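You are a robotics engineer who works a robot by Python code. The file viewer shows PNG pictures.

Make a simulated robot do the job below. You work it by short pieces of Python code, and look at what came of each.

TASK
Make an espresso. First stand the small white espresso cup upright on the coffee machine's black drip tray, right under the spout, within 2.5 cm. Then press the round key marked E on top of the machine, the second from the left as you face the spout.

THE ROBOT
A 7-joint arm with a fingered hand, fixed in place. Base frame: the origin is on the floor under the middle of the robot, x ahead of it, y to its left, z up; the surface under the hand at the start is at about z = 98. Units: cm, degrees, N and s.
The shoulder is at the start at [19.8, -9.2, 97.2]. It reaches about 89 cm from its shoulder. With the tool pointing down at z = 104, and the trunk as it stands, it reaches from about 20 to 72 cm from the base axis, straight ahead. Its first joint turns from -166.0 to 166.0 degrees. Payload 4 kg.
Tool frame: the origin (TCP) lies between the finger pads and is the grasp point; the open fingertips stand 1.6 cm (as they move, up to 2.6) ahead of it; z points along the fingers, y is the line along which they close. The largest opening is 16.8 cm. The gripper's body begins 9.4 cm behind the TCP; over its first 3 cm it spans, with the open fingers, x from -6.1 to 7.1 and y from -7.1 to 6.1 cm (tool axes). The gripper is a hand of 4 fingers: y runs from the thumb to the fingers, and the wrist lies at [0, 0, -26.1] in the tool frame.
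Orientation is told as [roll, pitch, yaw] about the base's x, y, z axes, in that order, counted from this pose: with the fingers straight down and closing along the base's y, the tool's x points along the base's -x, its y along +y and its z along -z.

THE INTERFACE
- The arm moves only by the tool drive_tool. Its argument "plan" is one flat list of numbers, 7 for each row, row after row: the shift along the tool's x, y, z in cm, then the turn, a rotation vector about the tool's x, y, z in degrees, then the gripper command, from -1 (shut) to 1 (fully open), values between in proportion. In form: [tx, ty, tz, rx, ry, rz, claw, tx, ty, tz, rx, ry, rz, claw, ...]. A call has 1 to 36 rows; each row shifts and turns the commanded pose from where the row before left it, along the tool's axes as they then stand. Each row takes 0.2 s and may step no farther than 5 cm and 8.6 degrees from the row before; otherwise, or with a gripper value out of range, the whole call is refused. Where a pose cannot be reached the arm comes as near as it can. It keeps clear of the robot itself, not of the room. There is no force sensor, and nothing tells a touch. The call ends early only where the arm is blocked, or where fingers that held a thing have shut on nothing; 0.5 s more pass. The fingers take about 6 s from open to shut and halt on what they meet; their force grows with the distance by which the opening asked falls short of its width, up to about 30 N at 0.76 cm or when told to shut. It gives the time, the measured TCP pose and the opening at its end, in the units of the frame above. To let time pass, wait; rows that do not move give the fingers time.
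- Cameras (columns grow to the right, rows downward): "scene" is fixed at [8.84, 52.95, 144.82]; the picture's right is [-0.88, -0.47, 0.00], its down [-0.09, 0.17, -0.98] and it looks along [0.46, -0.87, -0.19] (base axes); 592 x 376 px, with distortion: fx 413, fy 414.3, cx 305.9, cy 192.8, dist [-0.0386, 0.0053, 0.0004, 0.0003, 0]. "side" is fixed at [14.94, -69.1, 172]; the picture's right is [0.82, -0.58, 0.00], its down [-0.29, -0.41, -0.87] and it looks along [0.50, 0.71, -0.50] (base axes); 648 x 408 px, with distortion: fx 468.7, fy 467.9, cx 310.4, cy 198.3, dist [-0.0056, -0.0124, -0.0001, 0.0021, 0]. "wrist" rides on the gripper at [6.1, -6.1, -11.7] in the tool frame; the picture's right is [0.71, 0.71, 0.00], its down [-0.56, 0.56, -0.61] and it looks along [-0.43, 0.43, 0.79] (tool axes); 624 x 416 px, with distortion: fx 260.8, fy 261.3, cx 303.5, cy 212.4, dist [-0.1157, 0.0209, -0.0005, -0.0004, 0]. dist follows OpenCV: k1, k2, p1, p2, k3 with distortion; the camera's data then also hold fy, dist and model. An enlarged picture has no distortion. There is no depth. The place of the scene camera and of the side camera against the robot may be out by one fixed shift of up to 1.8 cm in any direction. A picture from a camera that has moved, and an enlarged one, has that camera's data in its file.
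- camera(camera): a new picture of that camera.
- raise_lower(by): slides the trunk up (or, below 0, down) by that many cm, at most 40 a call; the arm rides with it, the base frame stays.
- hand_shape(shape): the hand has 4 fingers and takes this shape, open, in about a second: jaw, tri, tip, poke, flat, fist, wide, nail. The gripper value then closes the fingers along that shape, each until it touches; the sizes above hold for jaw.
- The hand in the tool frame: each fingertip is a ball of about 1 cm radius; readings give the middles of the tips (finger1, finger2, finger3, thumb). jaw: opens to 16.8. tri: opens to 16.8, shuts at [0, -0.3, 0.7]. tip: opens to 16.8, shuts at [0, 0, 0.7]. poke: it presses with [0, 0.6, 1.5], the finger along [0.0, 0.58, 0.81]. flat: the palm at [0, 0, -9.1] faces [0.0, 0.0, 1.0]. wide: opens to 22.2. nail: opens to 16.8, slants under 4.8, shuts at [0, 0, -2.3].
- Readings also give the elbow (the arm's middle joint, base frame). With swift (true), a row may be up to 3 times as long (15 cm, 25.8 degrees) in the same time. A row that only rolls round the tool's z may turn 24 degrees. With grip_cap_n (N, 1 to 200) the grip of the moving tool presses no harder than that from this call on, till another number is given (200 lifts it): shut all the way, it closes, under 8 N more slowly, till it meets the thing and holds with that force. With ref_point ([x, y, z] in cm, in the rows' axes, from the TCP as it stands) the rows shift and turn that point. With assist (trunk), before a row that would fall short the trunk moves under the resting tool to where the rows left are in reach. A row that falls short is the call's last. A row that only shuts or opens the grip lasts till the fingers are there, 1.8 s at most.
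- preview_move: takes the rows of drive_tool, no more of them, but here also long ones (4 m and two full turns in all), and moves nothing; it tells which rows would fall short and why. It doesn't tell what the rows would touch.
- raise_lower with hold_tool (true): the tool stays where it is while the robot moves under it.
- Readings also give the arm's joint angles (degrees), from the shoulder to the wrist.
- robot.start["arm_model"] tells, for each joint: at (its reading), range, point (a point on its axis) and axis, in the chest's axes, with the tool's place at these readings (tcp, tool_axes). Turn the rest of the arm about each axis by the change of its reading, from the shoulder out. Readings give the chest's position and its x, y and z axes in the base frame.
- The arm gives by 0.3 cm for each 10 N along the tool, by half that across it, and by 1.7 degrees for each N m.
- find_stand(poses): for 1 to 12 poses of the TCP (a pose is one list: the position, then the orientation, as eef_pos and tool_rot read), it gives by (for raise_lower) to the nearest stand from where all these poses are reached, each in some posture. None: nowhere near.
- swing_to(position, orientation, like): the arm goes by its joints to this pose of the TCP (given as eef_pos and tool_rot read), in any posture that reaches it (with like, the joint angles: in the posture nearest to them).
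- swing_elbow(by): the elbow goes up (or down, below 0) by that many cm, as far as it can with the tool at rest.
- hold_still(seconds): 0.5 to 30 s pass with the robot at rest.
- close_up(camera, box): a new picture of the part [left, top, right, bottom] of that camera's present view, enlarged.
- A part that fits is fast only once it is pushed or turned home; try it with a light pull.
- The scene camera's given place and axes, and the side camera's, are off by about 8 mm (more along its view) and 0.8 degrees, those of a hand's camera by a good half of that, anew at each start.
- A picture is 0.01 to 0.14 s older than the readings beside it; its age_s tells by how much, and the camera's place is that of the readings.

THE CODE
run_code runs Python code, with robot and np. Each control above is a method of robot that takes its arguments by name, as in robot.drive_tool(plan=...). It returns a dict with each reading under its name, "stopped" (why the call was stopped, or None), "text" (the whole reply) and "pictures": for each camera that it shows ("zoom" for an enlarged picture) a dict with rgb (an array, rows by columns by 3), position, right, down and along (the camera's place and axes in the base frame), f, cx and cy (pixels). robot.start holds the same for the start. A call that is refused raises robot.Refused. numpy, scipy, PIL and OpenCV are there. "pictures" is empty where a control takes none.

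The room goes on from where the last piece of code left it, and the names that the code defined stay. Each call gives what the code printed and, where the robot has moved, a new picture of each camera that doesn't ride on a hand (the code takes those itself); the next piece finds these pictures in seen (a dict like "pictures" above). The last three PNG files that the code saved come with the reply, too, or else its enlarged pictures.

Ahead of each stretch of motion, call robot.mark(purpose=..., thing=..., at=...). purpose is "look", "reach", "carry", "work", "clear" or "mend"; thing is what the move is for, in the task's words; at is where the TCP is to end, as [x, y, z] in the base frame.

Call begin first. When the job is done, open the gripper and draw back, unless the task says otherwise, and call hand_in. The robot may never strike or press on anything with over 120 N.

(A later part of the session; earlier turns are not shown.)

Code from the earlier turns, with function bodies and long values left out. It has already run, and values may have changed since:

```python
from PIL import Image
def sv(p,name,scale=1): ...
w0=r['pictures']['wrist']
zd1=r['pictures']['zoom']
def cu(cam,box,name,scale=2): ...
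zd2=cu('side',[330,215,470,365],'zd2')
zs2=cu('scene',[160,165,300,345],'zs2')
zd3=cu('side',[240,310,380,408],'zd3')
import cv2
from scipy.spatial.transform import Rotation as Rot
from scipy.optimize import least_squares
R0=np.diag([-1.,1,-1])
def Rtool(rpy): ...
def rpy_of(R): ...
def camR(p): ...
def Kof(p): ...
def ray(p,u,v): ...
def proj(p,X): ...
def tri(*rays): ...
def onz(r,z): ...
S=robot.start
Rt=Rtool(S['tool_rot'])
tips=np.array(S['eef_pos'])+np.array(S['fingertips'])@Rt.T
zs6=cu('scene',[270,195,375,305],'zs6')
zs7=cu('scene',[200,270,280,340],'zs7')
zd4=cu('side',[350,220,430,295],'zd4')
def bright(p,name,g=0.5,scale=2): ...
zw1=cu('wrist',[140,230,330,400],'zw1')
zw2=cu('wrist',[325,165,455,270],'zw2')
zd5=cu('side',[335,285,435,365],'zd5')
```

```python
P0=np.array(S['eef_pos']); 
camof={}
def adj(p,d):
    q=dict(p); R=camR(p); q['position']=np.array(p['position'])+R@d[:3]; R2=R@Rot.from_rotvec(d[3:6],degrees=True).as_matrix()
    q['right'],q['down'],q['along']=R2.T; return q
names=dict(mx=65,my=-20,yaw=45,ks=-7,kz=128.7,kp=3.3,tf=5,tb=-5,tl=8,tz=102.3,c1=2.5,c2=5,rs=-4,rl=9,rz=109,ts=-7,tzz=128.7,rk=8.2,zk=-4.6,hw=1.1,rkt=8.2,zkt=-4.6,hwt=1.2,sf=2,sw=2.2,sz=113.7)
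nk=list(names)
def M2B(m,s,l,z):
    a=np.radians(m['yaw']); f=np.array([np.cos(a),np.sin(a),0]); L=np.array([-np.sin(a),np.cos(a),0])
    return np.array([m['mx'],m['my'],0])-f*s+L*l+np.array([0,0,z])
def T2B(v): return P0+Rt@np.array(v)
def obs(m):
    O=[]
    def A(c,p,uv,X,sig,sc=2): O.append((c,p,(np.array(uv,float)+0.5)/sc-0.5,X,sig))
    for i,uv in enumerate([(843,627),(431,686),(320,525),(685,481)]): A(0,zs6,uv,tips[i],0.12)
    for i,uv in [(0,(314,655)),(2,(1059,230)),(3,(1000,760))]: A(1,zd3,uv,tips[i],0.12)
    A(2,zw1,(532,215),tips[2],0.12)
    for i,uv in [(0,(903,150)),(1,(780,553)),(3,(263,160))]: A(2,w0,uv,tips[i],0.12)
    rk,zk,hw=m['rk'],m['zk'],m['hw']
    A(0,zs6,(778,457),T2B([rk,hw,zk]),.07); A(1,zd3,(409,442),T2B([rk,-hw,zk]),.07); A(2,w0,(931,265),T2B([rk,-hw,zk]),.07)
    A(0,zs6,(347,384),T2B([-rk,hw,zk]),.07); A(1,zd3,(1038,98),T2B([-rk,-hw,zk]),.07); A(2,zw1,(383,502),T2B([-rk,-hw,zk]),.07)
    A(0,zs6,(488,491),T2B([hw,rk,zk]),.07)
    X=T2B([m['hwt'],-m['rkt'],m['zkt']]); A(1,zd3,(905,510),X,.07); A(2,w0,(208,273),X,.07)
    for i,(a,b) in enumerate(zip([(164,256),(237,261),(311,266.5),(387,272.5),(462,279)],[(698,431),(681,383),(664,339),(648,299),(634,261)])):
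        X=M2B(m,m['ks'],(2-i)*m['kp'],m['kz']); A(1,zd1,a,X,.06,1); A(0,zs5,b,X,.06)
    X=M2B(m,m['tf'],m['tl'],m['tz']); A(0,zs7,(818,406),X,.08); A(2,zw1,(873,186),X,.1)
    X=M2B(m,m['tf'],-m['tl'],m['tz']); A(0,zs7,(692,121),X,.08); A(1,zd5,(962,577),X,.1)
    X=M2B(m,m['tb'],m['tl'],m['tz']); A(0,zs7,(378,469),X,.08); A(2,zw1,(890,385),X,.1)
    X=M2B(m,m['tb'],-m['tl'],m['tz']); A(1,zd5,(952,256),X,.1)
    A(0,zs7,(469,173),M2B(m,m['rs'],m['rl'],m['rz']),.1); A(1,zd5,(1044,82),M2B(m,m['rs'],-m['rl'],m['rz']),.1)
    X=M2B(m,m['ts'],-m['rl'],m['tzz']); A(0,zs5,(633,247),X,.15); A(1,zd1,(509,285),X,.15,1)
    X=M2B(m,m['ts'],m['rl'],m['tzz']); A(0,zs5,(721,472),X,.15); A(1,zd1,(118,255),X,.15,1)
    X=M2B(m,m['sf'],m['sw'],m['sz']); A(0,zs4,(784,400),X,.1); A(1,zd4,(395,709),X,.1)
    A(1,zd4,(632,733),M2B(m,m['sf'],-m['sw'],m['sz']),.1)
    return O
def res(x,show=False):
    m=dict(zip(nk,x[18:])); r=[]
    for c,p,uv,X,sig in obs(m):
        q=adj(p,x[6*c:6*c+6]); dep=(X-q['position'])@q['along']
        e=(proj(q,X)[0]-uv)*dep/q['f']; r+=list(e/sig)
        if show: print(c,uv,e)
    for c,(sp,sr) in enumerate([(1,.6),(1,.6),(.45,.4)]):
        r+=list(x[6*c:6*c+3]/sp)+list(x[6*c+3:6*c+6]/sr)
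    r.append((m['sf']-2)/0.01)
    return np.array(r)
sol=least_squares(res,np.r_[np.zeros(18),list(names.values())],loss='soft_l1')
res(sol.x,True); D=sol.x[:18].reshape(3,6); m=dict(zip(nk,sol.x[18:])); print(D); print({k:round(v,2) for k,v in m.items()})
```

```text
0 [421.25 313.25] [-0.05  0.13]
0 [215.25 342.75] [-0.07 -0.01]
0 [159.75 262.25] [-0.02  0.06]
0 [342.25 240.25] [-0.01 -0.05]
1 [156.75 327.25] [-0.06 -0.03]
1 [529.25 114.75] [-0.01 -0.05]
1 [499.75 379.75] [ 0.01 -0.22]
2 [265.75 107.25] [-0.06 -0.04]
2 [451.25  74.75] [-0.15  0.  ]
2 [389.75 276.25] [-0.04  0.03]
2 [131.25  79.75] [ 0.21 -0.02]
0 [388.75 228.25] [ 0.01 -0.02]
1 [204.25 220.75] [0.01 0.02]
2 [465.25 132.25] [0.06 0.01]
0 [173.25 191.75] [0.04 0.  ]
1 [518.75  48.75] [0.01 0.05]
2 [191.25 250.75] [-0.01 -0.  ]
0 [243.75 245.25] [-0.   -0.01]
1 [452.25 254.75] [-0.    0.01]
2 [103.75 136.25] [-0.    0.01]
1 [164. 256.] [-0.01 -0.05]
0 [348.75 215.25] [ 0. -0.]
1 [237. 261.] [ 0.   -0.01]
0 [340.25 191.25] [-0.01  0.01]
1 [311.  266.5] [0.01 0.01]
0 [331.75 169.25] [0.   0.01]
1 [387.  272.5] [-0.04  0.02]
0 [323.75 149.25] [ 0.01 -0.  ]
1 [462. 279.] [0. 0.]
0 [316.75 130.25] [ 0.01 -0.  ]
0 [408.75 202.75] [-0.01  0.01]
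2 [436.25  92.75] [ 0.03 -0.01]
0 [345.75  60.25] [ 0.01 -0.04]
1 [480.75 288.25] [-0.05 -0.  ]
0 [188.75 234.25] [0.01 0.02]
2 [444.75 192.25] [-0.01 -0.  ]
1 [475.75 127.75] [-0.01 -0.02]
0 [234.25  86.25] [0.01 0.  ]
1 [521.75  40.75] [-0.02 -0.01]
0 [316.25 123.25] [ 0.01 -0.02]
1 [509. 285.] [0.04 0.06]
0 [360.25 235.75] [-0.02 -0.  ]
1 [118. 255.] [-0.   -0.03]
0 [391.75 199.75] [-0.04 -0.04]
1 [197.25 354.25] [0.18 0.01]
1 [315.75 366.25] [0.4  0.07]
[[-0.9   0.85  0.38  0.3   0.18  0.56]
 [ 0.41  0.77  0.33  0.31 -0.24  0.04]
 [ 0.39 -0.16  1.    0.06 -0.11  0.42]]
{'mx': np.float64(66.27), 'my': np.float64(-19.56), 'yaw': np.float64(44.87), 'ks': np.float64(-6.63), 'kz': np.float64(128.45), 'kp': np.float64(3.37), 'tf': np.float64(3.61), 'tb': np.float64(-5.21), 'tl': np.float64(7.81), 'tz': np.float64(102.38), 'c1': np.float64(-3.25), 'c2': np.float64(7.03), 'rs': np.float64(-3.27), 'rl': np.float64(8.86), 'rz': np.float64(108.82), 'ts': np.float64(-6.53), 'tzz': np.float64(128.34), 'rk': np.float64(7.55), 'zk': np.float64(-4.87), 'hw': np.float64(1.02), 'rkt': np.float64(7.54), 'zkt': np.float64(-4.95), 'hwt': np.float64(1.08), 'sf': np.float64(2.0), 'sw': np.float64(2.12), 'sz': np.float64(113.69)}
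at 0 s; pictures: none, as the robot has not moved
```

```python
def C(p):
    pos=np.array(p['position'])
    c=0 if np.linalg.norm(pos-[8.84,52.95,144.82])<.1 else 1 if np.linalg.norm(pos-[14.94,-69.1,172])<.1 else 2
    return adj(p,D[c])
def r2(p,u,v,sc=2): return ray(C(p),(u+.5)/sc-.5,(v+.5)/sc-.5)
a_=np.radians(m['yaw']); Fs=-np.array([np.cos(a_),np.sin(a_),0]); Fl=np.array([-np.sin(a_),np.cos(a_),0]); MO=np.array([m['mx'],m['my'],0])
def B2M(X): X=np.asarray(X); return np.stack([(X-MO)@Fs,(X-MO)@Fl,X[...,2]],-1)
def MB(s,l,z): return M2B(m,s,l,z)
def onl(r,l): o,d=r; return B2M(o+d*(l-(o-MO)@Fl)/(d@Fl))
def ons(r,s): o,d=r; return B2M(o+d*(s-(o-MO)@Fs)/(d@Fs))
for l in (0.3,1.0,1.3): print('nozzle',l,onl(r2(zs4,689,429),l))
print('spout body bottom',onl(r2(zs4,500,436),2.2),onl(r2(zs4,735,410),2.2))
print('spout top',onl(r2(zs2,645,182),2.2),onl(r2(zs2,665,205),2.2))
print('spout body sides',ons(r2(zd4,405,470),1),ons(r2(zd4,667,560),-3),ons(r2(zd4,434,110),-3),ons(r2(zd4,702,130),-3))
for s in (1.5,2.2): print('frother',ons(r2(zd4,728,450),s),ons(r2(zd4,825,450),s),ons(r2(zd4,728,525),s))
print('tray front',onl(r2(zs7,860,410),7.5),'foot',onl(r2(zs7,807,601),7.5),'machine bottom',onl(r2(zs7,333,685),9))
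print('carton',B2M(onz(r2(zd2,873,660),98)),B2M(onz(r2(zd2,1060,682),98)))
# cup: outer rim silhouette points
pts=[(zs3,(390,262)),(zs3,(770,255)),(zs3,(580,160)),(zs3,(480,174)),(zs3,(690,179)),(zs3,(745,210)),
     (zw2,(640,695)),(zw2,(500,662)),(zw2,(440,610)),(zw2,(780,670)),(zd3,(233,310)),(zd3,(370,205)),(zd3,(270,240))]
def circ(c,r,z,n=720):
    t=np.linspace(0,2*np.pi,n); return np.c_[c[0]+r*np.cos(t),c[1]+r*np.sin(t),np.full(n,z)]
def dline(r,P): o,d=r; return np.linalg.norm(np.cross(P-o,d),axis=1).min()
pin=[(zs3,(580,333)),(zw2,(750,311)),(zw2,(530,385)),(zw2,(456,500)),(zd3,(280,372))]
def rc(x):
    out=[]
    for p,uv in pts+pin: out.append(dline(r2(p,*uv),circ(x[:2],x[2],x[3],3000))-x[4])
    return out
s_=least_squares(rc,[46,-14.5,2.9,103.6,.25],diff_step=1e-4); print('rim torus',s_.x,np.array(s_.fun))
cupc=s_.x[:2]
foot=[(zs3,(585,633)),(zs3,(520,622)),(zs3,(650,620)),(zw2,(590,111)),(zw2,(500,142))]
s2=least_squares(lambda x:[np.linalg.norm(onz(r2(p,*uv),x[1])[:2]-cupc)-x[0] for p,uv in foot]+[dline(r2(zs3,*uv),np.c_[np.tile(cupc,(200,1)),np.linspace(97,100,200)])-x[0] for uv in [(475,582),(695,578)]],[1.9,98]); print('foot',s2.x,s2.fun)
for uv in [(398,400),(403,440),(415,475),(440,520),(470,570),(764,420),(755,460),(730,510)]:
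    o,d=r2(zs3,*uv); t=((cupc-o[:2])@d[:2])/(d[:2]@d[:2]); X=o+t*d; print(uv,round(np.linalg.norm(X[:2]-cupc),2),round(X[2],2))
h,e=tri(r2(zs3,418,200),r2(zw2,325,572),r2(zd3,540,295)); print('handle top',h,e,np.degrees(np.arctan2(*(h[:2]-cupc)[::-1])),np.linalg.norm(h[:2]-cupc))
print('table edge',onz(r2(zs3,130,757),97.9),onz(r2(zs3,1180,566),97.9),onz(r2(zd3,148,820),97.9),onz(r2(zd3,345,203),97.9),onz(r2(zw2,836,0),97.9),onz(r2(zw2,622,752),97.9))
print('mug',onz(r2(zs6,885,605),97.9))
```

```text
nozzle 0.3 [  0.85   0.3  112.73]
nozzle 1.0 [  0.76   1.   112.97]
nozzle 1.3 [  0.72   1.3  113.07]
spout body bottom [ -2.18   2.2  113.58] [  1.29   2.2  113.6 ]
spout top [  1.14   2.2  123.72] [  2.14   2.2  122.4 ]
spout body sides [  1.     2.44 118.02] [ -3.    -2.21 113.6 ] [ -3.     2.49 122.7 ] [ -3.    -2.04 122.8 ]
frother [  1.5   -2.83 119.49] [  1.5   -4.39 119.69] [  1.5   -2.97 117.95]
frother [  2.2   -2.8  120.01] [  2.2   -4.34 120.21] [  2.2   -2.93 118.48]
tray front [  4.55   7.5  102.02] foot [ 3.32  7.5  97.97] machine bottom [-6.39  9.   98.59]
carton [ -3.2  -13.67  98.  ] [ -3.26 -20.56  98.  ]
rim torus [ 46.05 -14.05   2.95 103.7    0.08] [ 0.01  0.02 -0.01 -0.04  0.02 -0.01  0.01 -0.05 -0.01  0.01 -0.01  0.06
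 -0.02 -0.03  0.02 -0.06  0.08  0.03]
foot [ 1.78 97.98] [ 0.   -0.02  0.    0.02  0.01 -0.04  0.03]
(398, 400) 2.93 101.09
(403, 440) 2.86 100.38
(415, 475) 2.68 99.76
(440, 520) 2.29 98.95
(470, 570) 1.82 98.05
(764, 420) 2.93 100.65
(755, 460) 2.78 99.95
(730, 510) 2.38 99.06
handle top [ 49.85 -15.58 102.81] [0.06, 0.08, 0.13] -21.88992690547308 4.092936643484885
table edge [49.84 -6.49 97.9 ] [ 37.58 -18.67  97.9 ] [ 37.27 -19.04  97.9 ] [49.85 -6.35 97.9 ] [ 41.85 -14.51  97.9 ] [51.45 -4.64 97.9 ]
mug [ 46.   -49.85  97.9 ]
at 0 s; pictures: none, as the robot has not moved
```

```python
TZ=97.95; CH=5.85
def sdbox(P,lo,hi,r=0):
    lo=np.array(lo,float);hi=np.array(hi,float);c=(lo+hi)/2;h=(hi-lo)/2-r;q=np.abs(P-c)-h
    return np.linalg.norm(np.maximum(q,0),axis=1)+np.minimum(q.max(1),0)-r
def env(Pb):
    P=B2M(Pb)
    fr=np.c_[np.hypot(P[:,1]+2.8,P[:,2]-120.2)-1.6,P[:,0]-2.6]
    return dict(spout=np.minimum(sdbox(P,[-5,-2.15,113.6],[1.6,2.55,123.7],.6),sdbox(P,[1,-1.8,113.6],[2.1,2.35,123],.2)),
      nozzle=sdbox(P,[.4,-.9,112.7],[1.2,1.4,114]),
      froth=np.linalg.norm(np.maximum(fr,0),axis=1)+np.minimum(fr.max(1),0),
      body=np.minimum(sdbox(P,[-40,-9.2,108.8],[-3,9.2,128.3]),sdbox(P,[-40,-9.2,98],[-6.2,9.2,128.3])),
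      tray=sdbox(P,[-6.2,-8.9,90],[4.6,8.9,102.4]),table=P[:,2]-TZ,
      carton=sdbox(P,[-11,-21,98],[-3,-13.5,121]))
def Rlean(az,th,roll):
    # wrist leans toward azimuth az by th; roll = yaw of the upright hand
    a=np.radians(az); ax=np.array([-np.sin(a),np.cos(a),0])
    return Rot.from_rotvec(ax*np.radians(th)).as_matrix()@Rtool([0,0,roll])
def finger(rt,d):
    d=np.array(d+[0.]); b=np.array([4.55,-9.75]); L=11.5
    t=np.array([rt,b[1]+np.sqrt(L*L-(rt-b[0])**2)-0.15]); u=(t-b)/L; k=(t+b)/2+0.7*np.array([u[1],-u[0]])
    pts=[b+(k-b)*x for x in np.linspace(0,.9,12)]+[k]+[k+(t-k)*x for x in np.linspace(.1,1,24)]
    rad=[1.15]*12+[1.45]+[1.03]*24
    return np.array([d*p[0]+[0,0,p[1]] for p in pts]),np.array(rad)
DIRS=[[1,0],[0,1],[-1,0],[0,-1]]
def hand(rt,pr=5.7):
    F=[finger(rt,d) for d in DIRS]
    palm=np.vstack([circ([0,0],r,z,72) for r,z in [(pr-.3,-9.4),(pr-.3,-10.5),(pr-.3,-11.5),(pr-.3,-12.5),(4.5,-14.2),(3,-17),(3.5,-20),(4,-26)]])
    return dict(f=(np.vstack([f[0] for f in F]),np.concatenate([f[1] for f in F])),palm=(palm,np.full(len(palm),.3)),cam=(np.array([[6.4,-6.4,-12.4]]),np.array([1.9])))
def clear(P,R,rt,pr=5.7):
    out={}
    for k,(pts,rad) in hand(rt,pr).items():
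        e=env(P+pts@R.T); n=min(e,key=lambda n:(e[n]-rad).min()); out[k]=(n,round(float((e[n]-rad).min()),2))
    return out
prof=np.array([[1.8,0],[1.8,.4],[2.2,1.2],[2.6,2.0],[2.85,2.7],[2.95,3.4],[3.03,5.6],[2.97,5.8],[2.83,5.85]])
prof=np.vstack([np.linspace(prof[i],prof[i+1],12) for i in range(len(prof)-1)])
def cupd(P,rad):
    rz=np.c_[np.hypot(P[:,0],P[:,1]),P[:,2]]; d=np.linalg.norm(rz[:,None]-prof[None],axis=2)-rad[:,None]; i,j=np.unravel_index(d.argmin(),d.shape); return d[i,j],prof[j,1],i
from scipy.optimize import brentq
def grasp(th,ztop):
    # lean toward +x of a cup frame; find offset where far and near fingers touch together
    R=Rlean(0,th,45)
    dd=[(R@np.array(d+[0]))[0] for d in DIRS]; far=DIRS[int(np.argmin(dd))]; near=DIRS[int(np.argmax(dd))]
    def f(x):
        P=np.array([x[0],0,x[1]]); a,ra=finger(x[2],far); b,rb=finger(x[2],near); a=P+a@R.T; b=P+b@R.T
        return [cupd(a,ra)[0],cupd(b,rb)[0],a[-1,2]-ztop],(cupd(a,ra)[1:],cupd(b,rb)[1:],a[-1],b[-1])
    s=least_squares(lambda x:f(x)[0],[.8,5,4.3]); return s.x,f(s.x)[1]
for th in (25,30,33,36,40):
    x,info=grasp(th,5.2); print('th',th,x,info)
    for phi in (0,10,20,30,40):
        az=225-phi; R=Rlean(az,th,az+45); u=np.array([np.cos(np.radians(az)),np.sin(np.radians(az)),0])
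        P=MB(.8,.25,102.4)+u*(x[0]+.7)+[0,0,x[1]]
        print('   ',phi,clear(P+[0,0,.3],R,x[2]),clear(P,R,x[2]+1)['f'])
```

```text
th 25 [0.5  5.39 4.2 ] ((np.float64(5.6), np.int64(33)), (np.float64(2.8272727272727276), np.int64(36)), array([-2.87,  2.97,  5.2 ]), array([ 2.51, -2.97,  2.69]))
    0 {'f': ('froth', -0.47), 'palm': ('froth', -0.87), 'cam': ('spout', 6.82)} ('froth', -0.29)
    10 {'f': ('spout', -0.05), 'palm': ('spout', -0.91), 'cam': ('body', 6.76)} ('body', -0.32)
    20 {'f': ('spout', -0.24), 'palm': ('spout', -1.15), 'cam': ('body', 5.1)} ('body', -0.8)
    30 {'f': ('spout', -0.51), 'palm': ('spout', -1.25), 'cam': ('body', 3.41)} ('body', -1.15)
    40 {'f': ('spout', -0.81), 'palm': ('spout', -1.41), 'cam': ('body', 1.73)} ('body', -1.38)
th 30 [0.49 5.08 4.23] ((np.float64(5.6), np.int64(33)), (np.float64(2.572727272727273), np.int64(36)), array([-2.9 ,  2.99,  5.2 ]), array([ 2.29, -2.99,  2.21]))
    0 {'f': ('spout', 0.06), 'palm': ('spout', -0.39), 'cam': ('spout', 7.42)} ('body', 0.23)
    10 {'f': ('spout', 0.06), 'palm': ('spout', -0.49), 'cam': ('spout', 7.39)} ('body', -0.29)
    20 {'f': ('body', -0.04), 'palm': ('spout', -0.7), 'cam': ('body', 6.05)} ('body', -0.75)
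    30 {'f': ('body', -0.36), 'palm': ('spout', -0.76), 'cam': ('body', 4.36)} ('body', -1.08)
    40 {'f': ('body', -0.61), 'palm': ('spout', -0.77), 'cam': ('body', 2.68)} ('body', -1.32)
th 33 [0.46 4.9  4.25] ((np.float64(5.6), np.int64(33)), (np.float64(2.254545454545455), np.int64(36)), array([-2.93,  3.  ,  5.2 ]), array([ 2.11, -3.  ,  1.93]))
    0 {'f': ('spout', 0.14), 'palm': ('spout', 0.15), 'cam': ('spout', 7.78)} ('body', 0.22)
    10 {'f': ('spout', 0.17), 'palm': ('spout', 0.03), 'cam': ('spout', 7.73)} ('body', -0.29)
    20 {'f': ('body', -0.04), 'palm': ('spout', -0.28), 'cam': ('body', 6.57)} ('body', -0.73)
    30 {'f': ('body', -0.36), 'palm': ('spout', -0.47), 'cam': ('body', 4.88)} ('body', -1.05)
    40 {'f': ('body', -0.6), 'palm': ('spout', -0.55), 'cam': ('body', 3.2)} ('body', -1.28)
th 36 [0.42 4.72 4.26] ((np.float64(5.672727272727273), np.int64(32)), (np.float64(2.0), np.int64(36)), array([-2.96,  3.01,  5.2 ]), array([ 1.92, -3.01,  1.66]))
    0 {'f': ('spout', 0.25), 'palm': ('spout', 0.68), 'cam': ('spout', 8.13)} ('body', 0.21)
    10 {'f': ('spout', 0.23), 'palm': ('spout', 0.55), 'cam': ('spout', 8.06)} ('body', -0.29)
    20 {'f': ('body', -0.04), 'palm': ('spout', 0.24), 'cam': ('body', 7.06)} ('body', -0.72)
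    30 {'f': ('body', -0.35), 'palm': ('spout', -0.02), 'cam': ('body', 5.37)} ('body', -1.01)
    40 {'f': ('body', -0.59), 'palm': ('spout', -0.19), 'cam': ('body', 3.69)} ('body', -1.24)
th 40 [0.31 4.48 4.27] ((np.float64(5.8), np.int64(31)), (np.float64(1.7818181818181817), np.int64(36)), array([-3.03,  3.02,  5.2 ]), array([ 1.59, -3.02,  1.32]))
    0 {'f': ('spout', 0.41), 'palm': ('spout', 1.32), 'cam': ('spout', 8.54)} ('tray', -0.15)
    10 {'f': ('body', 0.29), 'palm': ('spout', 1.17), 'cam': ('spout', 8.46)} ('body', -0.31)
    20 {'f': ('body', -0.07), 'palm': ('spout', 0.87), 'cam': ('body', 7.63)} ('body', -0.73)
    30 {'f': ('body', -0.36), 'palm': ('spout', 0.59), 'cam': ('body', 5.94)} ('body', -1.01)
    40 {'f': ('body', -0.6), 'palm': ('spout', 0.42), 'cam': ('body', 4.26)} ('body', -1.22)
at 0 s; pictures: none, as the robot has not moved
```

```python
def hand(rts,pr=5.7):
    rts=np.broadcast_to(rts,4)
    F=[finger(rt,d) for rt,d in zip(rts,DIRS)]
    palm=np.vstack([circ([0,0],r,z,72) for r,z in [(pr-.3,-9.4),(pr-.3,-10.5),(pr-.3,-11.5),(pr-.3,-12.5),(4.5,-14.2),(3,-17),(3.5,-20),(4,-26)]])
    return dict(f=(np.vstack([f[0] for f in F]),np.concatenate([f[1] for f in F])),palm=(palm,np.full(len(palm),.3)),cam=(np.array([[6.4,-6.4,-12.4]]),np.array([1.9])))
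def grasp2(th,off,ztop):
    R=Rlean(0,th,135)   # finger1, thumb near; finger2, finger3 far
    def f(x):
        P=np.array([off,0,x[0]]); a,ra=finger(x[1],DIRS[1]); b,rb=finger(x[2],DIRS[0]); a=P+a@R.T; b=P+b@R.T
        return [cupd(a,ra)[0],cupd(b,rb)[0],a[-1,2]-ztop],(round(cupd(a,ra)[1],2),round(cupd(b,rb)[1],2),a[-1],b[-1])
    s=least_squares(lambda x:f(x)[0],[5,6,4.3]); return s.x,f(s.x)[1]
for th in (24,27,30):
  for off in (1.5,2,2.5,3):
    x,info=grasp2(th,off,5.1); 
    R=Rlean(0,th,135); low=(np.array([off,0,x[0]])+R@finger(x[1]+.7,DIRS[0])[0][-1])
    print('th',th,'off',off,x,info,'prelow',low)
    az=225; R=Rlean(az,th,0); P=MB(.8+.4+off,.25,102.4+x[0])
    print('      ',clear(P+[0,0,.5],R,[x[2],x[1],x[1],x[2]]),clear(P,R,x[1]+.8)['f'])
E=MB(m['ks'],m['kp'],m['kz']); print('E',E)
Pg=np.r_[cupc+2.3*np.array([np.cos(np.radians(255)),np.sin(np.radians(255))]),TZ+4.7]
print(robot.find_stand(poses=[list(Pg)+list(rpy_of(Rlean(255,28,30))), list(MB(3.5,.25,107.1))+list(rpy_of(Rlean(225,28,0)))])['text'])
for az in (180,200,225):
  for th in (20,35,50):
    for roll in (az-225,az-180,az-90):
        R=Rlean(az,th,roll); P=E-R@[0,.6,1.5]
        print(az,th,roll,robot.find_stand(poses=[list(P)+list(rpy_of(R)),list(P+[0,0,3])+list(rpy_of(R))])['text'][:100])
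```

```text
th 24 off 1.5 [5.16 4.87 3.4 ] (np.float64(5.6), np.float64(2.89), array([-2.29, -3.44,  5.1 ]), array([ 3.07, -2.41,  2.77])) prelow [ 4.47 -3.94  2.13]
       {'f': ('froth', 0.0), 'palm': ('spout', -0.81), 'cam': ('spout', 12.01)} ('froth', 0.25)
th 24 off 2 [5.07 5.14 2.96] (np.float64(5.6), np.float64(3.02), array([-1.97, -3.64,  5.1 ]), array([ 3.31, -2.09,  2.86])) prelow [ 5.15 -4.13  1.99]
       {'f': ('spout', 0.25), 'palm': ('spout', -0.31), 'cam': ('spout', 12.51)} ('spout', 0.57)
th 24 off 2.5 [4.99 5.37 2.47] (np.float64(5.6), np.float64(3.15), array([-1.61, -3.8 ,  5.1 ]), array([ 3.52, -1.75,  2.99])) prelow [ 5.81 -4.29  1.88]
       {'f': ('spout', 0.43), 'palm': ('spout', 0.19), 'cam': ('spout', 13.01)} ('spout', 0.74)
th 24 off 3 [4.93 5.55 1.93] (np.float64(5.6), np.float64(3.34), array([-1.22, -3.92,  5.1 ]), array([ 3.72, -1.36,  3.19])) prelow [ 6.44 -4.42  1.78]
       {'f': ('spout', 0.59), 'palm': ('froth', 0.65), 'cam': ('spout', 13.51)} ('spout', 0.92)
th 27 off 1.5 [4.95 4.89 3.46] (np.float64(5.6), np.float64(2.7), array([-2.31, -3.46,  5.1 ]), array([ 2.98, -2.45,  2.46])) prelow [ 4.32 -3.95  1.77]
       {'f': ('spout', 0.19), 'palm': ('spout', -0.24), 'cam': ('spout', 12.39)} ('spout', 0.47)
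th 27 off 2 [4.85 5.16 3.02] (np.float64(5.6), np.float64(2.7), array([-1.97, -3.65,  5.1 ]), array([ 3.22, -2.14,  2.55])) prelow [ 5.   -4.15  1.61]
       {'f': ('spout', 0.36), 'palm': ('spout', 0.26), 'cam': ('spout', 12.89)} ('spout', 0.7)
th 27 off 2.5 [4.77 5.39 2.53] (np.float64(5.6), np.float64(2.83), array([-1.61, -3.81,  5.1 ]), array([ 3.45, -1.79,  2.69])) prelow [ 5.66 -4.31  1.48]
       {'f': ('spout', 0.55), 'palm': ('froth', 0.76), 'cam': ('spout', 13.39)} ('spout', 0.87)
th 27 off 3 [4.7  5.56 1.99] (np.float64(5.6), np.float64(3.02), array([-1.21, -3.93,  5.1 ]), array([ 3.66, -1.41,  2.89])) prelow [ 6.28 -4.43  1.38]
       {'f': ('spout', 0.68), 'palm': ('froth', 1.19), 'cam': ('spout', 13.89)} ('spout', 0.99)
th 30 off 1.5 [4.74 4.92 3.46] (np.float64(5.6), np.float64(2.51), array([-2.31, -3.48,  5.1 ]), array([ 2.85, -2.45,  2.17])) prelow [ 4.17 -3.97  1.41]
       {'f': ('spout', 0.29), 'palm': ('spout', 0.33), 'cam': ('spout', 12.74)} ('tray', 0.58)
th 30 off 2 [4.64 5.19 3.04] (np.float64(5.6), np.float64(2.64), array([-1.97, -3.67,  5.1 ]), array([ 3.11, -2.15,  2.26])) prelow [ 4.85 -4.16  1.24]
       {'f': ('spout', 0.5), 'palm': ('spout', 0.83), 'cam': ('spout', 13.24)} ('spout', 0.82)
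th 30 off 2.5 [4.54 5.41 2.59] (np.float64(5.6), np.float64(2.7), array([-1.6 , -3.83,  5.1 ]), array([ 3.37, -1.83,  2.39])) prelow [ 5.5  -4.32  1.09]
       {'f': ('spout', 0.63), 'palm': ('froth', 1.31), 'cam': ('spout', 13.74)} ('spout', 0.97)
th 30 off 3 [4.47 5.58 2.05] (np.float64(5.6), np.float64(2.76), array([-1.2 , -3.95,  5.1 ]), array([ 3.59, -1.45,  2.6 ])) prelow [ 6.11 -4.44  0.98]
       {'f': ('spout', 0.82), 'palm': ('froth', 1.77), 'cam': ('table', 13.74)} ('spout', 1.11)
E [ 68.59 -12.49 128.45]
by: 0.0
180 20 -45 by: None
180 20 0 by: None
180 20 90 by: None
180 35 -45 by: None
180 35 0 by: None
180 35 90 by: None
180 50 -45 by: 0.0
180 50 0 by: 0.0
180 50 90 by: 0.0
200 20 -25 by: None
200 20 20 by: None
200 20 110 by: None
200 35 -25 by: None
200 35 20 by: None
200 35 110 by: None
200 50 -25 by: None
200 50 20 by: None
200 50 110 by: None
225 20 0 by: None
225 20 45 by: None
225 20 135 by: None
225 35 0 by: None
225 35 45 by: None
225 35 135 by: None
225 50 0 by: None
225 50 45 by: None
225 50 135 by: None
at 0 s; pictures: scene, side
```

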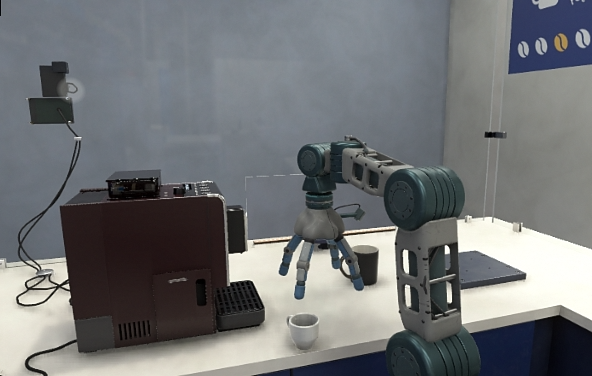

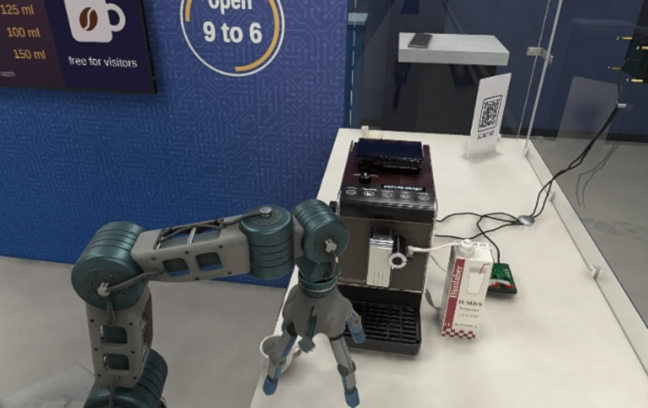

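```python
from scipy.spatial.transform import Slerp
cmd=dict(P=np.array([47.79,-24.70,108.88]),R=Rtool([0,0,0]),g=1.0)
def g_of(rt): return (2*rt-2)/16.8*2-1
def rows_of(poses):
    P,R=cmd['P'],cmd['R']; rows=[]
    for p,r,g in poses:
        rows.append(list(R.T@(p-P))+list(Rot.from_matrix(R.T@r).as_rotvec(degrees=True))+[float(np.clip(g,-1,1))]); P,R=p,r
    return np.array(rows)
def ease(n): t=np.arange(1,n+1)/n; return 0.35*t+0.65*(3*t*t-2*t**3)
def bez(pts,t):
    pts=[np.array(p,float) for p in pts]
    while len(pts)>1: pts=[a+(b-a)*t for a,b in zip(pts[:-1],pts[1:])]
    return pts[0]
def seg(P,R=None,g=None,n=8,via=(),frm=None):
    P0_,R0_,g0=frm if frm is not None else (cmd['P'],cmd['R'],cmd['g'])
    R=R0_ if R is None else R; g=g0 if g is None else g
    sl=Slerp([0,1],Rot.from_matrix([R0_,R]))
    return [(bez([P0_,*via,P],t),sl(min(t,1)).as_matrix(),g0+(g-g0)*(i+1)/n) for i,t in enumerate(ease(n))]
def prev(poses): 
    r=robot.preview_move(plan=[float(v) for v in rows_of(poses).ravel()]); print(r['text']); return r
def go(poses,**kw):
    global last
    last=robot.drive_tool(plan=[float(v) for v in rows_of(poses).ravel()],**kw)
    cmd['P'],cmd['R'],cmd['g']=poses[-1]
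    print(last['text']); print('cmd',cmd['P'],rpy_of(cmd['R'])); return last
AZ=254; TH=28; OFF=2.3
ug=np.array([np.cos(np.radians(AZ)),np.sin(np.radians(AZ)),0])
Rg=Rlean(AZ,TH,AZ-225); Pg=np.r_[cupc,TZ+4.72]+OFF*ug
p1=seg(Pg+[0,0,4.3]+0.5*ug,Rg,g_of(6.6),n=11)
prev(p1+seg(Pg,Rg,g_of(6.1),n=5,frm=p1[-1]))
print(rows_of(p1))
def cupclear(P,R,g):
    rt=((g+1)/2*16.8+2)/2; pts,rad=hand(rt)['f']; return round(cupd(P+pts@R.T-np.r_[cupc,TZ],rad)[0],2)
print([cupclear(*p) for p in p1+seg(Pg,Rg,g_of(6.1),n=5,frm=p1[-1])])
```

```text
would fall short: row 9, 11 (row 9: joint 6, 7 at its end (1 is at the shoulder); short by 0.7 cm and 5.0 degrees; another posture of the arm reaches the last pose; with assist the robot looks for a place from which the rows are in reach)
fingertips at the last pose, as now bent (base frame): [[37.5, -19.7, 99.0], [40.8, -8.5, 105.2], [53.4, -12.2, 105.1], [50.2, -23.3, 99.0]]
[[ 0.12  0.37  0.09 -1.14 -0.67 -1.33  0.94]
 [ 0.17  0.58  0.15 -1.79 -1.05 -2.08  0.88]
 [ 0.2   0.75  0.21 -2.29 -1.35 -2.67  0.82]
 [ 0.19  0.87  0.27 -2.65 -1.56 -3.08  0.76]
 [ 0.17  0.93  0.33 -2.86 -1.68 -3.33  0.7 ]
 [ 0.13  0.95  0.39 -2.93 -1.73 -3.42  0.64]
 [ 0.08  0.91  0.42 -2.86 -1.68 -3.33  0.58]
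 [ 0.04  0.82  0.43 -2.65 -1.56 -3.08  0.52]
 [ 0.01  0.7   0.4  -2.29 -1.35 -2.67  0.45]
 [-0.01  0.53  0.34 -1.79 -1.05 -2.08  0.39]
 [-0.02  0.33  0.23 -1.14 -0.67 -1.33  0.33]]
[np.float64(3.62), np.float64(3.8), np.float64(4.14), np.float64(4.16), np.float64(3.82), np.float64(3.62), np.float64(3.55), np.float64(3.58), np.float64(3.65), np.float64(3.68), np.float64(3.63), np.float64(3.04), np.float64(2.16), np.float64(1.33), np.float64(0.9), np.float64(0.69)]
at 0 s; pictures: scene, side
```

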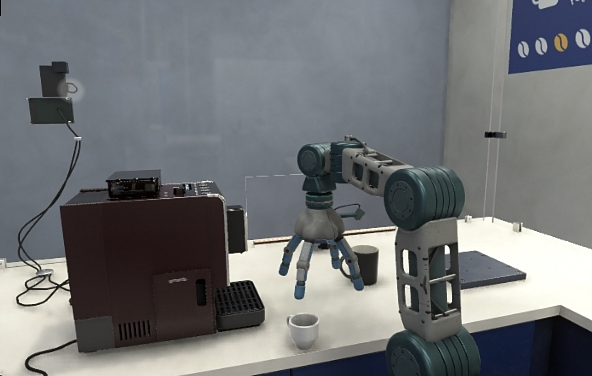

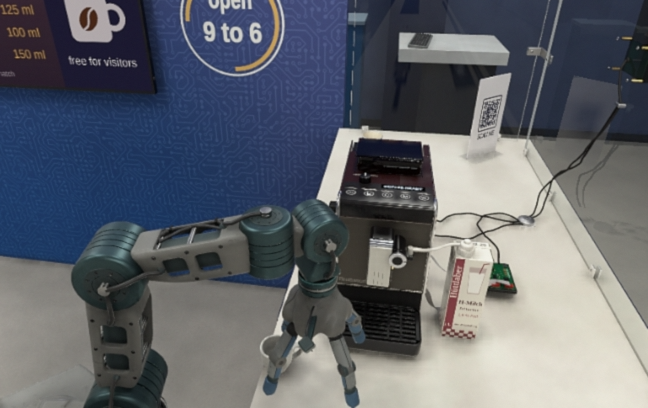

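```python
AM=S['arm_model']; q0=np.array(AM['at']); rng=np.array(AM['range']); 
def fk(q,dz=0,allp=False):
    R=np.eye(3); t=np.zeros(3); pts=[]
    for i in range(7):
        p=np.array(AM['point'][i]); a=np.array(AM['axis'][i]); pts.append(R@p+t)
        Ri=Rot.from_rotvec(a/np.linalg.norm(a)*np.radians(q[i]-q0[i])).as_matrix(); t=t+R@(p-Ri@p); R=R@Ri
    ch=np.array([0,0,105.17+dz])
    out=(R@np.array(AM['tcp'])+t+ch,R@R0)
    return out+(np.array(pts)+ch,) if allp else out
def ik(P,R,qs,dz=0,w=0.01):
    def f(q):
        p,r=fk(q,dz); return np.r_[p-P,Rot.from_matrix(r@R.T).as_rotvec(degrees=True)*.5,w*(q-qs)]
    s=least_squares(f,np.clip(qs,rng[:,0]+.1,rng[:,1]-.1),bounds=(rng[:,0],rng[:,1])); return s.x,np.linalg.norm(s.fun[:6])
def track(poses,q,dz=0,every=3):
    for i,(p,r,g) in enumerate(poses):
        q,e=ik(p,r,q,dz)
        if i%every==every-1 or i==len(poses)-1: print(i+1,q.round(0),round(e,2))
    return q
for AZ,k in ((254,-90),(248,-90),(254,-180),(195,0)):
    ug=np.array([np.cos(np.radians(AZ)),np.sin(np.radians(AZ)),0])
    Rg=Rlean(AZ,TH,AZ-225+k); Pg=np.r_[cupc,TZ+4.72]+OFF*ug
    p1=seg(Pg+[0,0,4.3]+0.5*ug,Rg,g_of(6.6),n=12); p2=seg(Pg,Rg,g_of(6.1),n=3,frm=p1[-1])
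    p3=seg(MB(12,.25,109),Rlean(225,TH,k),n=9,via=[Pg+[0,0,8]],frm=p2[-1]); p4=seg(MB(3.4,.25,107.2),n=3,frm=p3[-1])
    print('AZ',AZ,k); prev(p1+p2+p3+p4); track(p1+p2+p3+p4,q0)
```

```text
AZ 254 -90
would fall short: row 11, 13 (row 11: joint 5, 6 at its end (1 is at the shoulder); short by 0.5 cm and 4.0 degrees; another posture of the arm reaches the last pose; with assist the robot looks for a place from which the rows are in reach)
fingertips at the last pose, as now bent (base frame): [[63.4, -12.8, 109.7], [72.7, -22.1, 109.7], [64.4, -30.3, 103.5], [55.1, -21.0, 103.5]]
3 [   6.   29.    9.   80.   40.   96. -154.] 0.04
6 [   3.   34.   13.   77.   55.  104. -153.] 0.0
9 [   1.   40.   15.   79.   68.  111. -151.] 0.0
12 [  -1.   45.   16.   82.   76.  115. -151.] 0.16
15 [ -15.   61.   27.   76.   84.  114. -163.] 0.01
18 [  -7.   53.   20.   77.   81.  115. -149.] 0.65
21 [  14.   24.   21.   66.   84.  115. -129.] 1.57
24 [ 64. -43.  42.  31.  80. 115. -97.] 0.37
27 [ 53. -39.  49.  22.  82. 114. -92.] 0.0
AZ 248 -90
would fall short: row 11, 12 (row 11: joint 5, 6 at its end (1 is at the shoulder); short by 0.4 cm and 3.0 degrees; the last pose is in reach with the trunk moved by 5.0 cm; with assist the robot looks for a place from which the rows are in reach)
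fingertips at the last pose, as now bent (base frame): [[63.3, -12.8, 109.7], [72.6, -22.1, 109.7], [64.4, -30.3, 103.5], [55.1, -21.0, 103.5]]
3 [ 35.   7.   5.  87. -68.  87. -51.] 1.79
6 [ 52. -13.   9.  87. -84.  78. -12.] 2.36
9 [ 66. -30.  11.  88. -84.  68.  10.] 1.42
12 [ 73. -37.  11.  89. -84.  63.  23.] 0.17
15 [ 77. -45.  10.  99. -65.  59.   5.] 0.01
18 [ 74. -39.  10.  92. -75.  61.  21.] 0.01
21 [ 66. -25.  18.  75. -84.  62.  37.] 0.92
24 [ 56. -11.  28.  61. -84.  61.  40.] 2.39
27 [ 43.  -5.  34.  53. -84.  62.  47.] 1.26
AZ 254 -180
would fall short: row 18, 19, 20, 21, 22, 23, 24, 25, 26, 27 (row 18: joint 5, 6 at its end (1 is at the shoulder); short by 1.0 cm and 2.0 degrees; another posture of the arm reaches the last pose; with assist the robot looks for a place from which the rows are in reach)
fingertips at the last pose, as now bent (base frame): [[72.6, -22.1, 109.7], [64.4, -30.3, 103.5], [55.1, -21.0, 103.5], [63.4, -12.8, 109.7]]
3 [  22.    9.    5.   86.   14.   97. -107.] 0.01
6 [ 17.  15.  11.  81.  40. 106. -88.] 0.0
9 [ 13.  23.  14.  82.  67. 112. -73.] 0.0
12 [  3.  39.  15.  84.  79. 115. -62.] 0.19
15 [-15.  61.  27.  76.  84. 114. -73.] 0.01
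18 [ -7.  53.  20.  77.  81. 115. -59.] 0.65
21 [ 14.  24.  21.  66.  84. 115. -39.] 1.57
24 [ 64. -43.  42.  31.  80. 115.  -7.] 0.37
27 [ 53. -39.  49.  22.  82. 114.  -2.] 0.0
AZ 195 0
would fall short: row 23, 24 (row 23: joint 5 at its end (1 is at the shoulder); short by 2.8 cm and 3.0 degrees; another posture of the arm reaches the last pose; with assist the robot looks for a place from which the rows are in reach)
fingertips at the last pose, as now bent (base frame): [[55.1, -21.0, 103.5], [63.3, -12.8, 109.7], [72.6, -22.1, 109.7], [64.4, -30.3, 103.5]]
3 [ 39.  -0.  -2.  93. -53.  84. -70.] 0.04
6 [ 41.   1. -14. 108. -52.  74. -66.] 0.0
9 [ 43.   2. -26. 122. -53.  64. -60.] 0.0
12 [ 45.   3. -34. 130. -55.  59. -54.] 0.0
15 [ 42.   5. -36. 140. -44.  53. -66.] 0.0
18 [ 46.   2. -26. 126. -56.  58. -63.] 0.01
21 [ 49.  -1.   2.  95. -73.  61. -58.] 0.02
24 [ 56. -11.  28.  61. -84.  61. -50.] 2.39
27 [ 43.  -5.  34.  53. -84.  62. -43.] 1.26
at 0 s; pictures: scene, side
```

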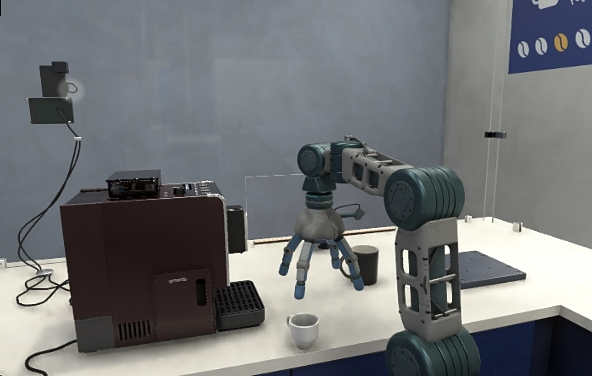

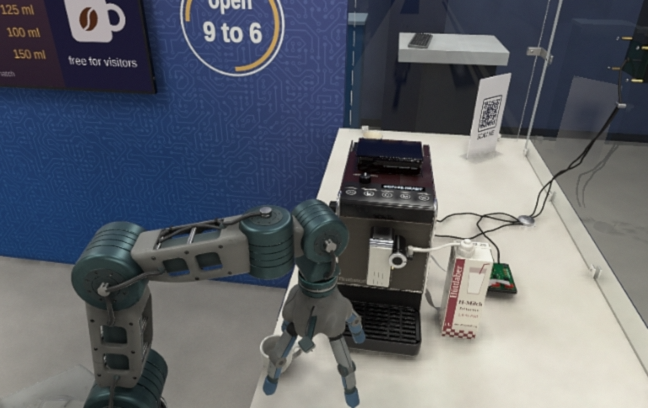

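```python
def family(P,R,dz):
    out=[]; 
    for j1 in range(20,101,10):
        qs=np.array([j1,-(j1-35)*1.2,20,70,-70,60,-50.])
        def f(x):
            p,r=fk(np.r_[j1,x],dz); return np.r_[p-P,Rot.from_matrix(r@R.T).as_rotvec(degrees=True)*.5]
        s=least_squares(f,qs[1:])
        if s.cost<1e-3: out.append((j1,int(s.x[2]),int(s.x[3])))
    return out
for dz in (0,5):
    for az in (225,218,210):
        for s_,z in ((12,109),(3.4,107.8)):
            print(dz,az,s_,family(MB(s_,.25,z),Rlean(az,TH,az-225),dz))
    for AZ in (254,195):
        ug=np.array([np.cos(np.radians(AZ)),np.sin(np.radians(AZ)),0]);Rg=Rlean(AZ,TH,AZ-225); Pg=np.r_[cupc,TZ+4.72]+OFF*ug
        print(dz,'pick',AZ,family(Pg,Rg,dz),'\n    up',family(Pg+[0,0,6],Rg,dz))
```

```text
0 225 12 []
0 225 3.4 []
0 218 12 []
0 218 3.4 []
0 210 12 [(40, 61, -86), (50, 63, -80), (60, 58, -79)]
0 210 3.4 [(20, 62, -77), (30, 68, -68), (40, 69, -63), (50, 66, -60), (60, 57, -62)]
0 pick 254 [(20, 102, -87), (30, 106, -81), (40, 107, -77), (50, 106, -74), (60, 103, -71), (70, 98, -70), (80, 90, -72), (90, 79, -76), (100, 54, -94)] 
    up [(20, 64, -133), (30, 75, -123), (40, 80, -115), (50, 80, -110), (60, 76, -107), (70, 67, -109)]
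0 pick 195 [(20, 137, -59), (30, 139, -54), (40, 139, -45), (50, 138, -34), (60, 135, -24), (70, 131, -18), (80, 126, -15), (90, 121, -13), (100, 115, -13)] 
    up [(20, 121, -81), (30, 123, -76), (40, 125, -65), (50, 124, -50), (60, 123, -36), (70, 119, -26), (80, 115, -21), (90, 110, -18), (100, 104, -18)]
5 225 12 [(40, 61, -87), (50, 63, -82), (60, 55, -84)]
5 225 3.4 [(20, 56, -84), (30, 66, -72), (40, 67, -68), (50, 63, -67), (60, 49, -74)]
5 218 12 [(20, 60, -89), (30, 73, -76), (40, 77, -69), (50, 77, -65), (60, 74, -64), (70, 66, -65)]
5 218 3.4 [(20, 74, -64), (30, 78, -59), (40, 78, -55), (50, 75, -53), (60, 68, -53), (70, 56, -58)]
5 210 12 [(20, 78, -68), (30, 84, -62), (40, 87, -58), (50, 86, -54), (60, 83, -52), (70, 77, -51), (80, 68, -52), (90, 49, -62)]
5 210 3.4 [(20, 84, -52), (30, 86, -48), (40, 86, -45), (50, 83, -43), (60, 77, -41), (70, 69, -42), (80, 55, -47)]
5 pick 254 [(20, 115, -60), (30, 118, -58), (40, 118, -57), (50, 117, -55), (60, 114, -54), (70, 109, -54), (80, 102, -55), (90, 93, -57), (100, 82, -61)] 
    up [(20, 98, -94), (30, 102, -87), (40, 104, -82), (50, 103, -79), (60, 100, -76), (70, 95, -75), (80, 87, -76), (90, 74, -82)]
5 pick 195 [(20, 147, -45), (30, 149, -41), (40, 149, -34), (50, 147, -26), (60, 144, -19), (70, 139, -15), (80, 134, -12), (90, 128, -11), (100, 122, -11)] 
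    up [(20, 135, -63), (30, 137, -58), (40, 137, -48), (50, 136, -36), (60, 133, -26), (70, 129, -19), (80, 125, -16), (90, 119, -14), (100, 113, -14)]
at 0 s; pictures: none, as the robot has not moved
```

```python
AZ=251
ug=np.array([np.cos(np.radians(AZ)),np.sin(np.radians(AZ)),0]);Rg=Rlean(AZ,TH,AZ-225); Pg=np.r_[cupc,TZ+4.72]+OFF*ug
robot.mark(purpose='reach',thing='small white espresso cup',at=[float(v) for v in Pg])
r=robot.raise_lower(by=5.3,hold_tool=True); print(r['text'])
p1=seg(Pg+[0,0,3.6]+0.5*ug,Rg,g_of(6.6),n=11); p2=seg(Pg,Rg,g_of(6.1),n=4,frm=p1[-1])
p3=seg(MB(10.5,.25,108.3),Rlean(222,TH,-3),n=10,via=[Pg+[0,0,6]],frm=p2[-1]); p4=seg(MB(3.4,.25,107.2),Rlean(225,TH,0),n=5,frm=p3[-1])
prev(p1+p2+p3+p4); track(p1+p2+p3+p4,np.array(r['joint angles']),5.3)
```

```text
clock: 1.2
eef_pos: [47.79, -24.76, 108.83]
tool_rot: [0.0, -0.1, 0.0]
gripper_width: 16.77
shape: jaw
fingertips: [[9.32, 0.08, 0.78], [-0.04, 9.36, 0.73], [-9.35, 0.05, 0.72], [-0.03, -9.27, 0.59]]
joint angles: [41.0, -7.6, 3.0, 86.8, -38.1, 90.1, -85.4]
elbow: [22.86, -13.42, 131.47]
out of reach, approached as far as the arm can: row 1
trunk travel left (down, up): [-53.8, 5.2]
chest position: [-0.03, 0.05, 105.44]
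chest axes: [[1.0, 0.0, 0.0001], [0.0, 1.0, 0.0003], [-0.0001, -0.0003, 1.0]]
would fall short: row 9, 11 (row 9: joint 6, 7 at its end (1 is at the shoulder); short by 0.7 cm and 4.0 degrees; another posture of the arm reaches the last pose; with assist the robot looks for a place from which the rows are in reach)
fingertips at the last pose, as now bent (base frame): [[55.1, -21.0, 103.5], [63.3, -12.8, 109.7], [72.6, -22.1, 109.7], [64.4, -30.3, 103.5]]
3 [  45.  -14.   -1.  103.  -26.   76. -101.] 0.01
6 [ 50. -11.   0. 107. -50.  70. -95.] 0.0
9 [ 53. -11.   2. 111. -62.  64. -98.] 0.0
12 [  54.  -11.    3.  113.  -62.   61. -103.] 0.0
15 [  54.  -13.    3.  119.  -53.   57. -111.] 0.0
18 [  54.  -11.    1.  116.  -57.   58. -101.] 0.0
21 [ 52.  -8.   7. 103. -61.  58. -86.] 0.01
24 [ 49.  -4.  22.  82. -65.  59. -72.] 0.01
27 [ 46.  -4.  27.  75. -65.  59. -68.] 0.0
30 [ 43.  -6.  30.  71. -63.  59. -66.] 0.0
at 1 s; pictures: scene, side
```

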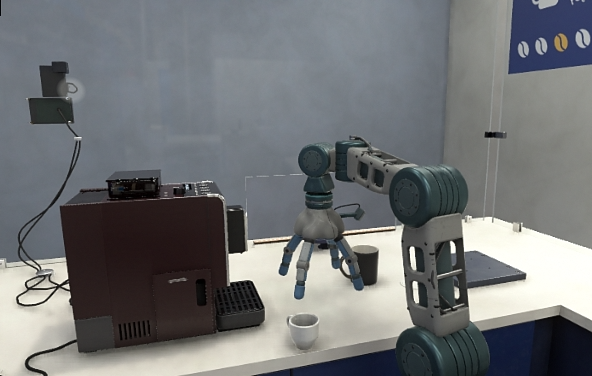

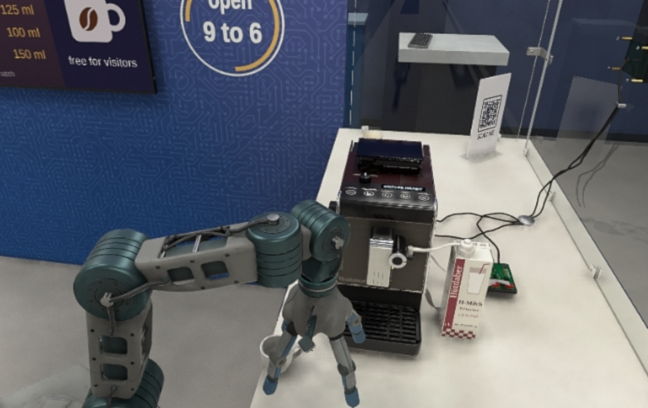

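```python
qn=np.array(r['joint angles'])
def Rvec(v,roll): return Rlean(np.degrees(np.arctan2(v[1],v[0])),np.linalg.norm(v),roll)
def lv(az,th): return th*np.array([np.cos(np.radians(az)),np.sin(np.radians(az))])
for AZ,az1 in ((250,235),(250,225)):
    ug=np.array([np.cos(np.radians(AZ)),np.sin(np.radians(AZ)),0]);Rg=Rlean(AZ,TH,AZ-225); Pg=np.r_[cupc,TZ+4.72]+OFF*ug
    Pp=Pg+[0,0,3.0]+0.4*ug; n=12
    p1=[(bez([cmd['P'],Pp+[0,0,3],Pp],t),Rvec(bez([[0,0],lv(195,16),lv(az1,TH)],t),(AZ-225)*t),1+(g_of(6.5)-1)*(i+1)/n) for i,t in enumerate(ease(n))]
    p2=seg(Pg,Rg,g_of(6.1),n=5,frm=p1[-1])
    prev(p1+p2); track(p1+p2,qn,.25,2); print([float(cupclear(*p)) for p in p1+p2])
```

```text
every row is in reach
fingertips at the last pose, as now bent (base frame): [[37.2, -19.1, 99.0], [41.2, -8.2, 105.2], [53.5, -12.7, 105.2], [49.5, -23.6, 99.0]]
2 [ 42.  -9.  -2.  93. -40.  86. -86.] 0.0
4 [ 45. -11.  -7.  99. -47.  80. -85.] 0.0
6 [ 48. -12. -10. 105. -54.  74. -85.] 0.0
8 [ 52. -12. -10. 109. -61.  67. -88.] 0.0
10 [ 55. -12.  -7. 111. -66.  63. -91.] 0.0
12 [ 57. -12.  -5. 111. -70.  60. -94.] 0.0
14 [ 56. -12.  -2. 110. -69.  61. -94.] 0.0
16 [ 55. -12.   2. 110. -69.  62. -94.] 0.0
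17 [ 55. -12.   3. 109. -69.  62. -94.] 0.0
[3.62, 3.81, 3.73, 3.29, 3.0, 2.9, 2.88, 2.83, 2.71, 2.5, 2.24, 1.96, 1.68, 1.3, 1.01, 0.83, 0.69]
every row is in reach
fingertips at the last pose, as now bent (base frame): [[37.2, -19.1, 99.0], [41.2, -8.2, 105.2], [53.5, -12.7, 105.2], [49.5, -23.6, 99.0]]
2 [ 42.  -9.  -2.  93. -39.  86. -87.] 0.0
4 [ 45. -11.  -8. 100. -45.  80. -87.] 0.0
6 [ 48. -12. -12. 107. -50.  73. -89.] 0.0
8 [ 51. -12. -14. 112. -56.  66. -92.] 0.0
10 [ 55. -13. -13. 115. -60.  61. -97.] 0.0
12 [  56.  -12.  -11.  117.  -62.   58. -101.] 0.0
14 [ 56. -12.  -6. 114. -65.  60. -98.] 0.0
16 [ 55. -12.   1. 111. -68.  62. -95.] 0.0
17 [ 55. -12.   3. 110. -69.  62. -94.] 0.0
[3.61, 3.8, 3.72, 3.25, 2.92, 2.77, 2.69, 2.59, 2.42, 2.18, 1.89, 1.59, 1.39, 1.15, 0.96, 0.82, 0.69]
at 1 s; pictures: scene, side
```

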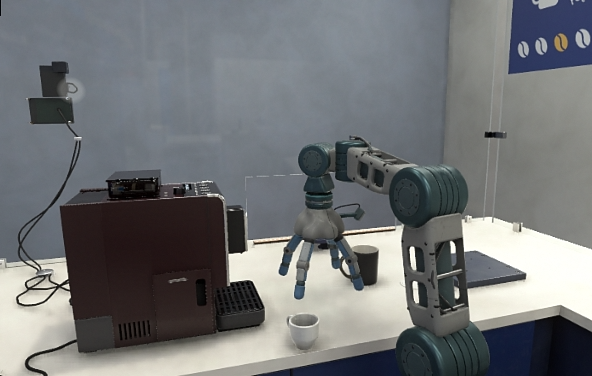

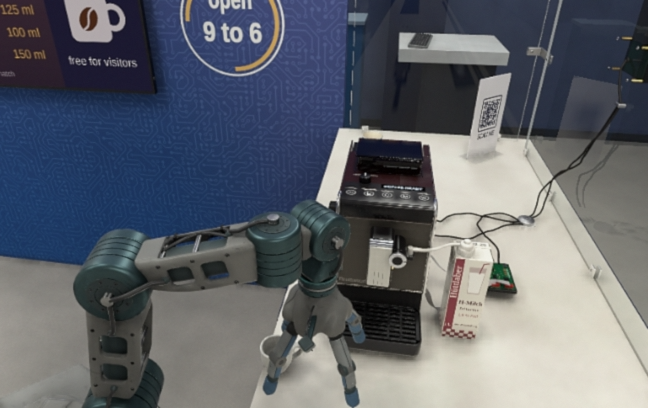

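```python
AZ,az1=250,238
ug=np.array([np.cos(np.radians(AZ)),np.sin(np.radians(AZ)),0]);Rg=Rlean(AZ,TH,AZ-225); Pg=np.r_[cupc,TZ+4.72]+OFF*ug
Pp=Pg+[0,0,3.0]+0.4*ug; n=12
p1=[(bez([cmd['P'],Pp+[0,0,3],Pp],t),Rvec(bez([[0,0],lv(195,16),lv(az1,TH)],t),(AZ-225)*t),1+(g_of(6.5)-1)*(i+1)/n) for i,t in enumerate(ease(n))]
pv=prev(p1+seg(Pg,Rg,g_of(6.1),n=5,frm=p1[-1]))
assert 'every row is in reach' in pv['text']
robot.mark(purpose='reach',thing='small white espresso cup',at=[float(v) for v in Pg])
go(p1)
def wrist(name,scale=2):
    r=robot.camera(camera='wrist'); w=r['pictures']['wrist']; sv(w,name+'.png',scale); return w
def tipsnow(): return np.array(last['eef_pos'])+np.array(last['fingertips'])@Rtool(last['tool_rot']).T
def overlay(p,name,curves=(),dots=(),scale=2,g=1):
    a=(255*(p['rgb']/255.)**g).astype(np.uint8); a=cv2.resize(a,None,fx=scale,fy=scale,interpolation=cv2.INTER_CUBIC); q=C(p)
    for c in curves:
        uv=(proj(q,c)+.5)*scale-.5; cv2.polylines(a,[np.round(uv*8).astype(np.int32)],False,(255,0,0),1,cv2.LINE_AA,3)
    for d in dots:
        uv=(proj(q,d)[0]+.5)*scale-.5; cv2.circle(a,(int(round(uv[0])),int(round(uv[1]))),3,(0,255,0),-1)
    Image.fromarray(a).save(name+'.png')
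w1=wrist('w1'); cc=[circ(cupc,3.03,103.65,90),circ(cupc,1.8,TZ,90)]
overlay(w1,'w1',cc,tipsnow())
a1=cu('scene',[250,270,380,365],'a1'); overlay(a1,'a1',cc,tipsnow())
b1=cu('side',[225,305,355,400],'b1'); overlay(b1,'b1',cc,tipsnow())
```

```text
every row is in reach
fingertips at the last pose, as now bent (base frame): [[37.2, -19.1, 99.0], [41.1, -8.2, 105.2], [53.5, -12.7, 105.2], [49.5, -23.6, 99.0]]
clock: 4.1
eef_pos: [45.15, -16.55, 105.72]
tool_rot: [15.9, -23.2, 21.9]
gripper_width: 10.91
shape: jaw
fingertips: [[6.42, 0.01, 0.72], [-0.08, 6.41, 0.7], [-6.45, -0.01, 0.64], [0.06, -6.33, 0.69]]
joint angles: [52.6, -5.6, -3.3, 109.2, -74.0, 62.1, -91.9]
elbow: [17.66, -15.06, 131.82]
joints allow a turn about the tool's z of: [260.0, -80.0]
trunk travel left (down, up): [-53.8, 5.2]
chest position: [-0.03, 0.08, 105.44]
chest axes: [[1.0, 0.0, 0.0001], [0.0, 1.0, -0.0001], [-0.0001, 0.0001, 1.0]]
cmd [ 45.13 -16.59 105.67] [ 16.15 -23.19  21.67]
a1 {'f': 1635.7, 'cx': 259.6, 'cy': -305.3} (380, 592, 3)
b1 {'f': 2010.2, 'cx': 412.4, 'cy': -458.5} (411, 648, 3)
at 4 s; pictures: scene, side, w1.png, a1.png, b1.png
```

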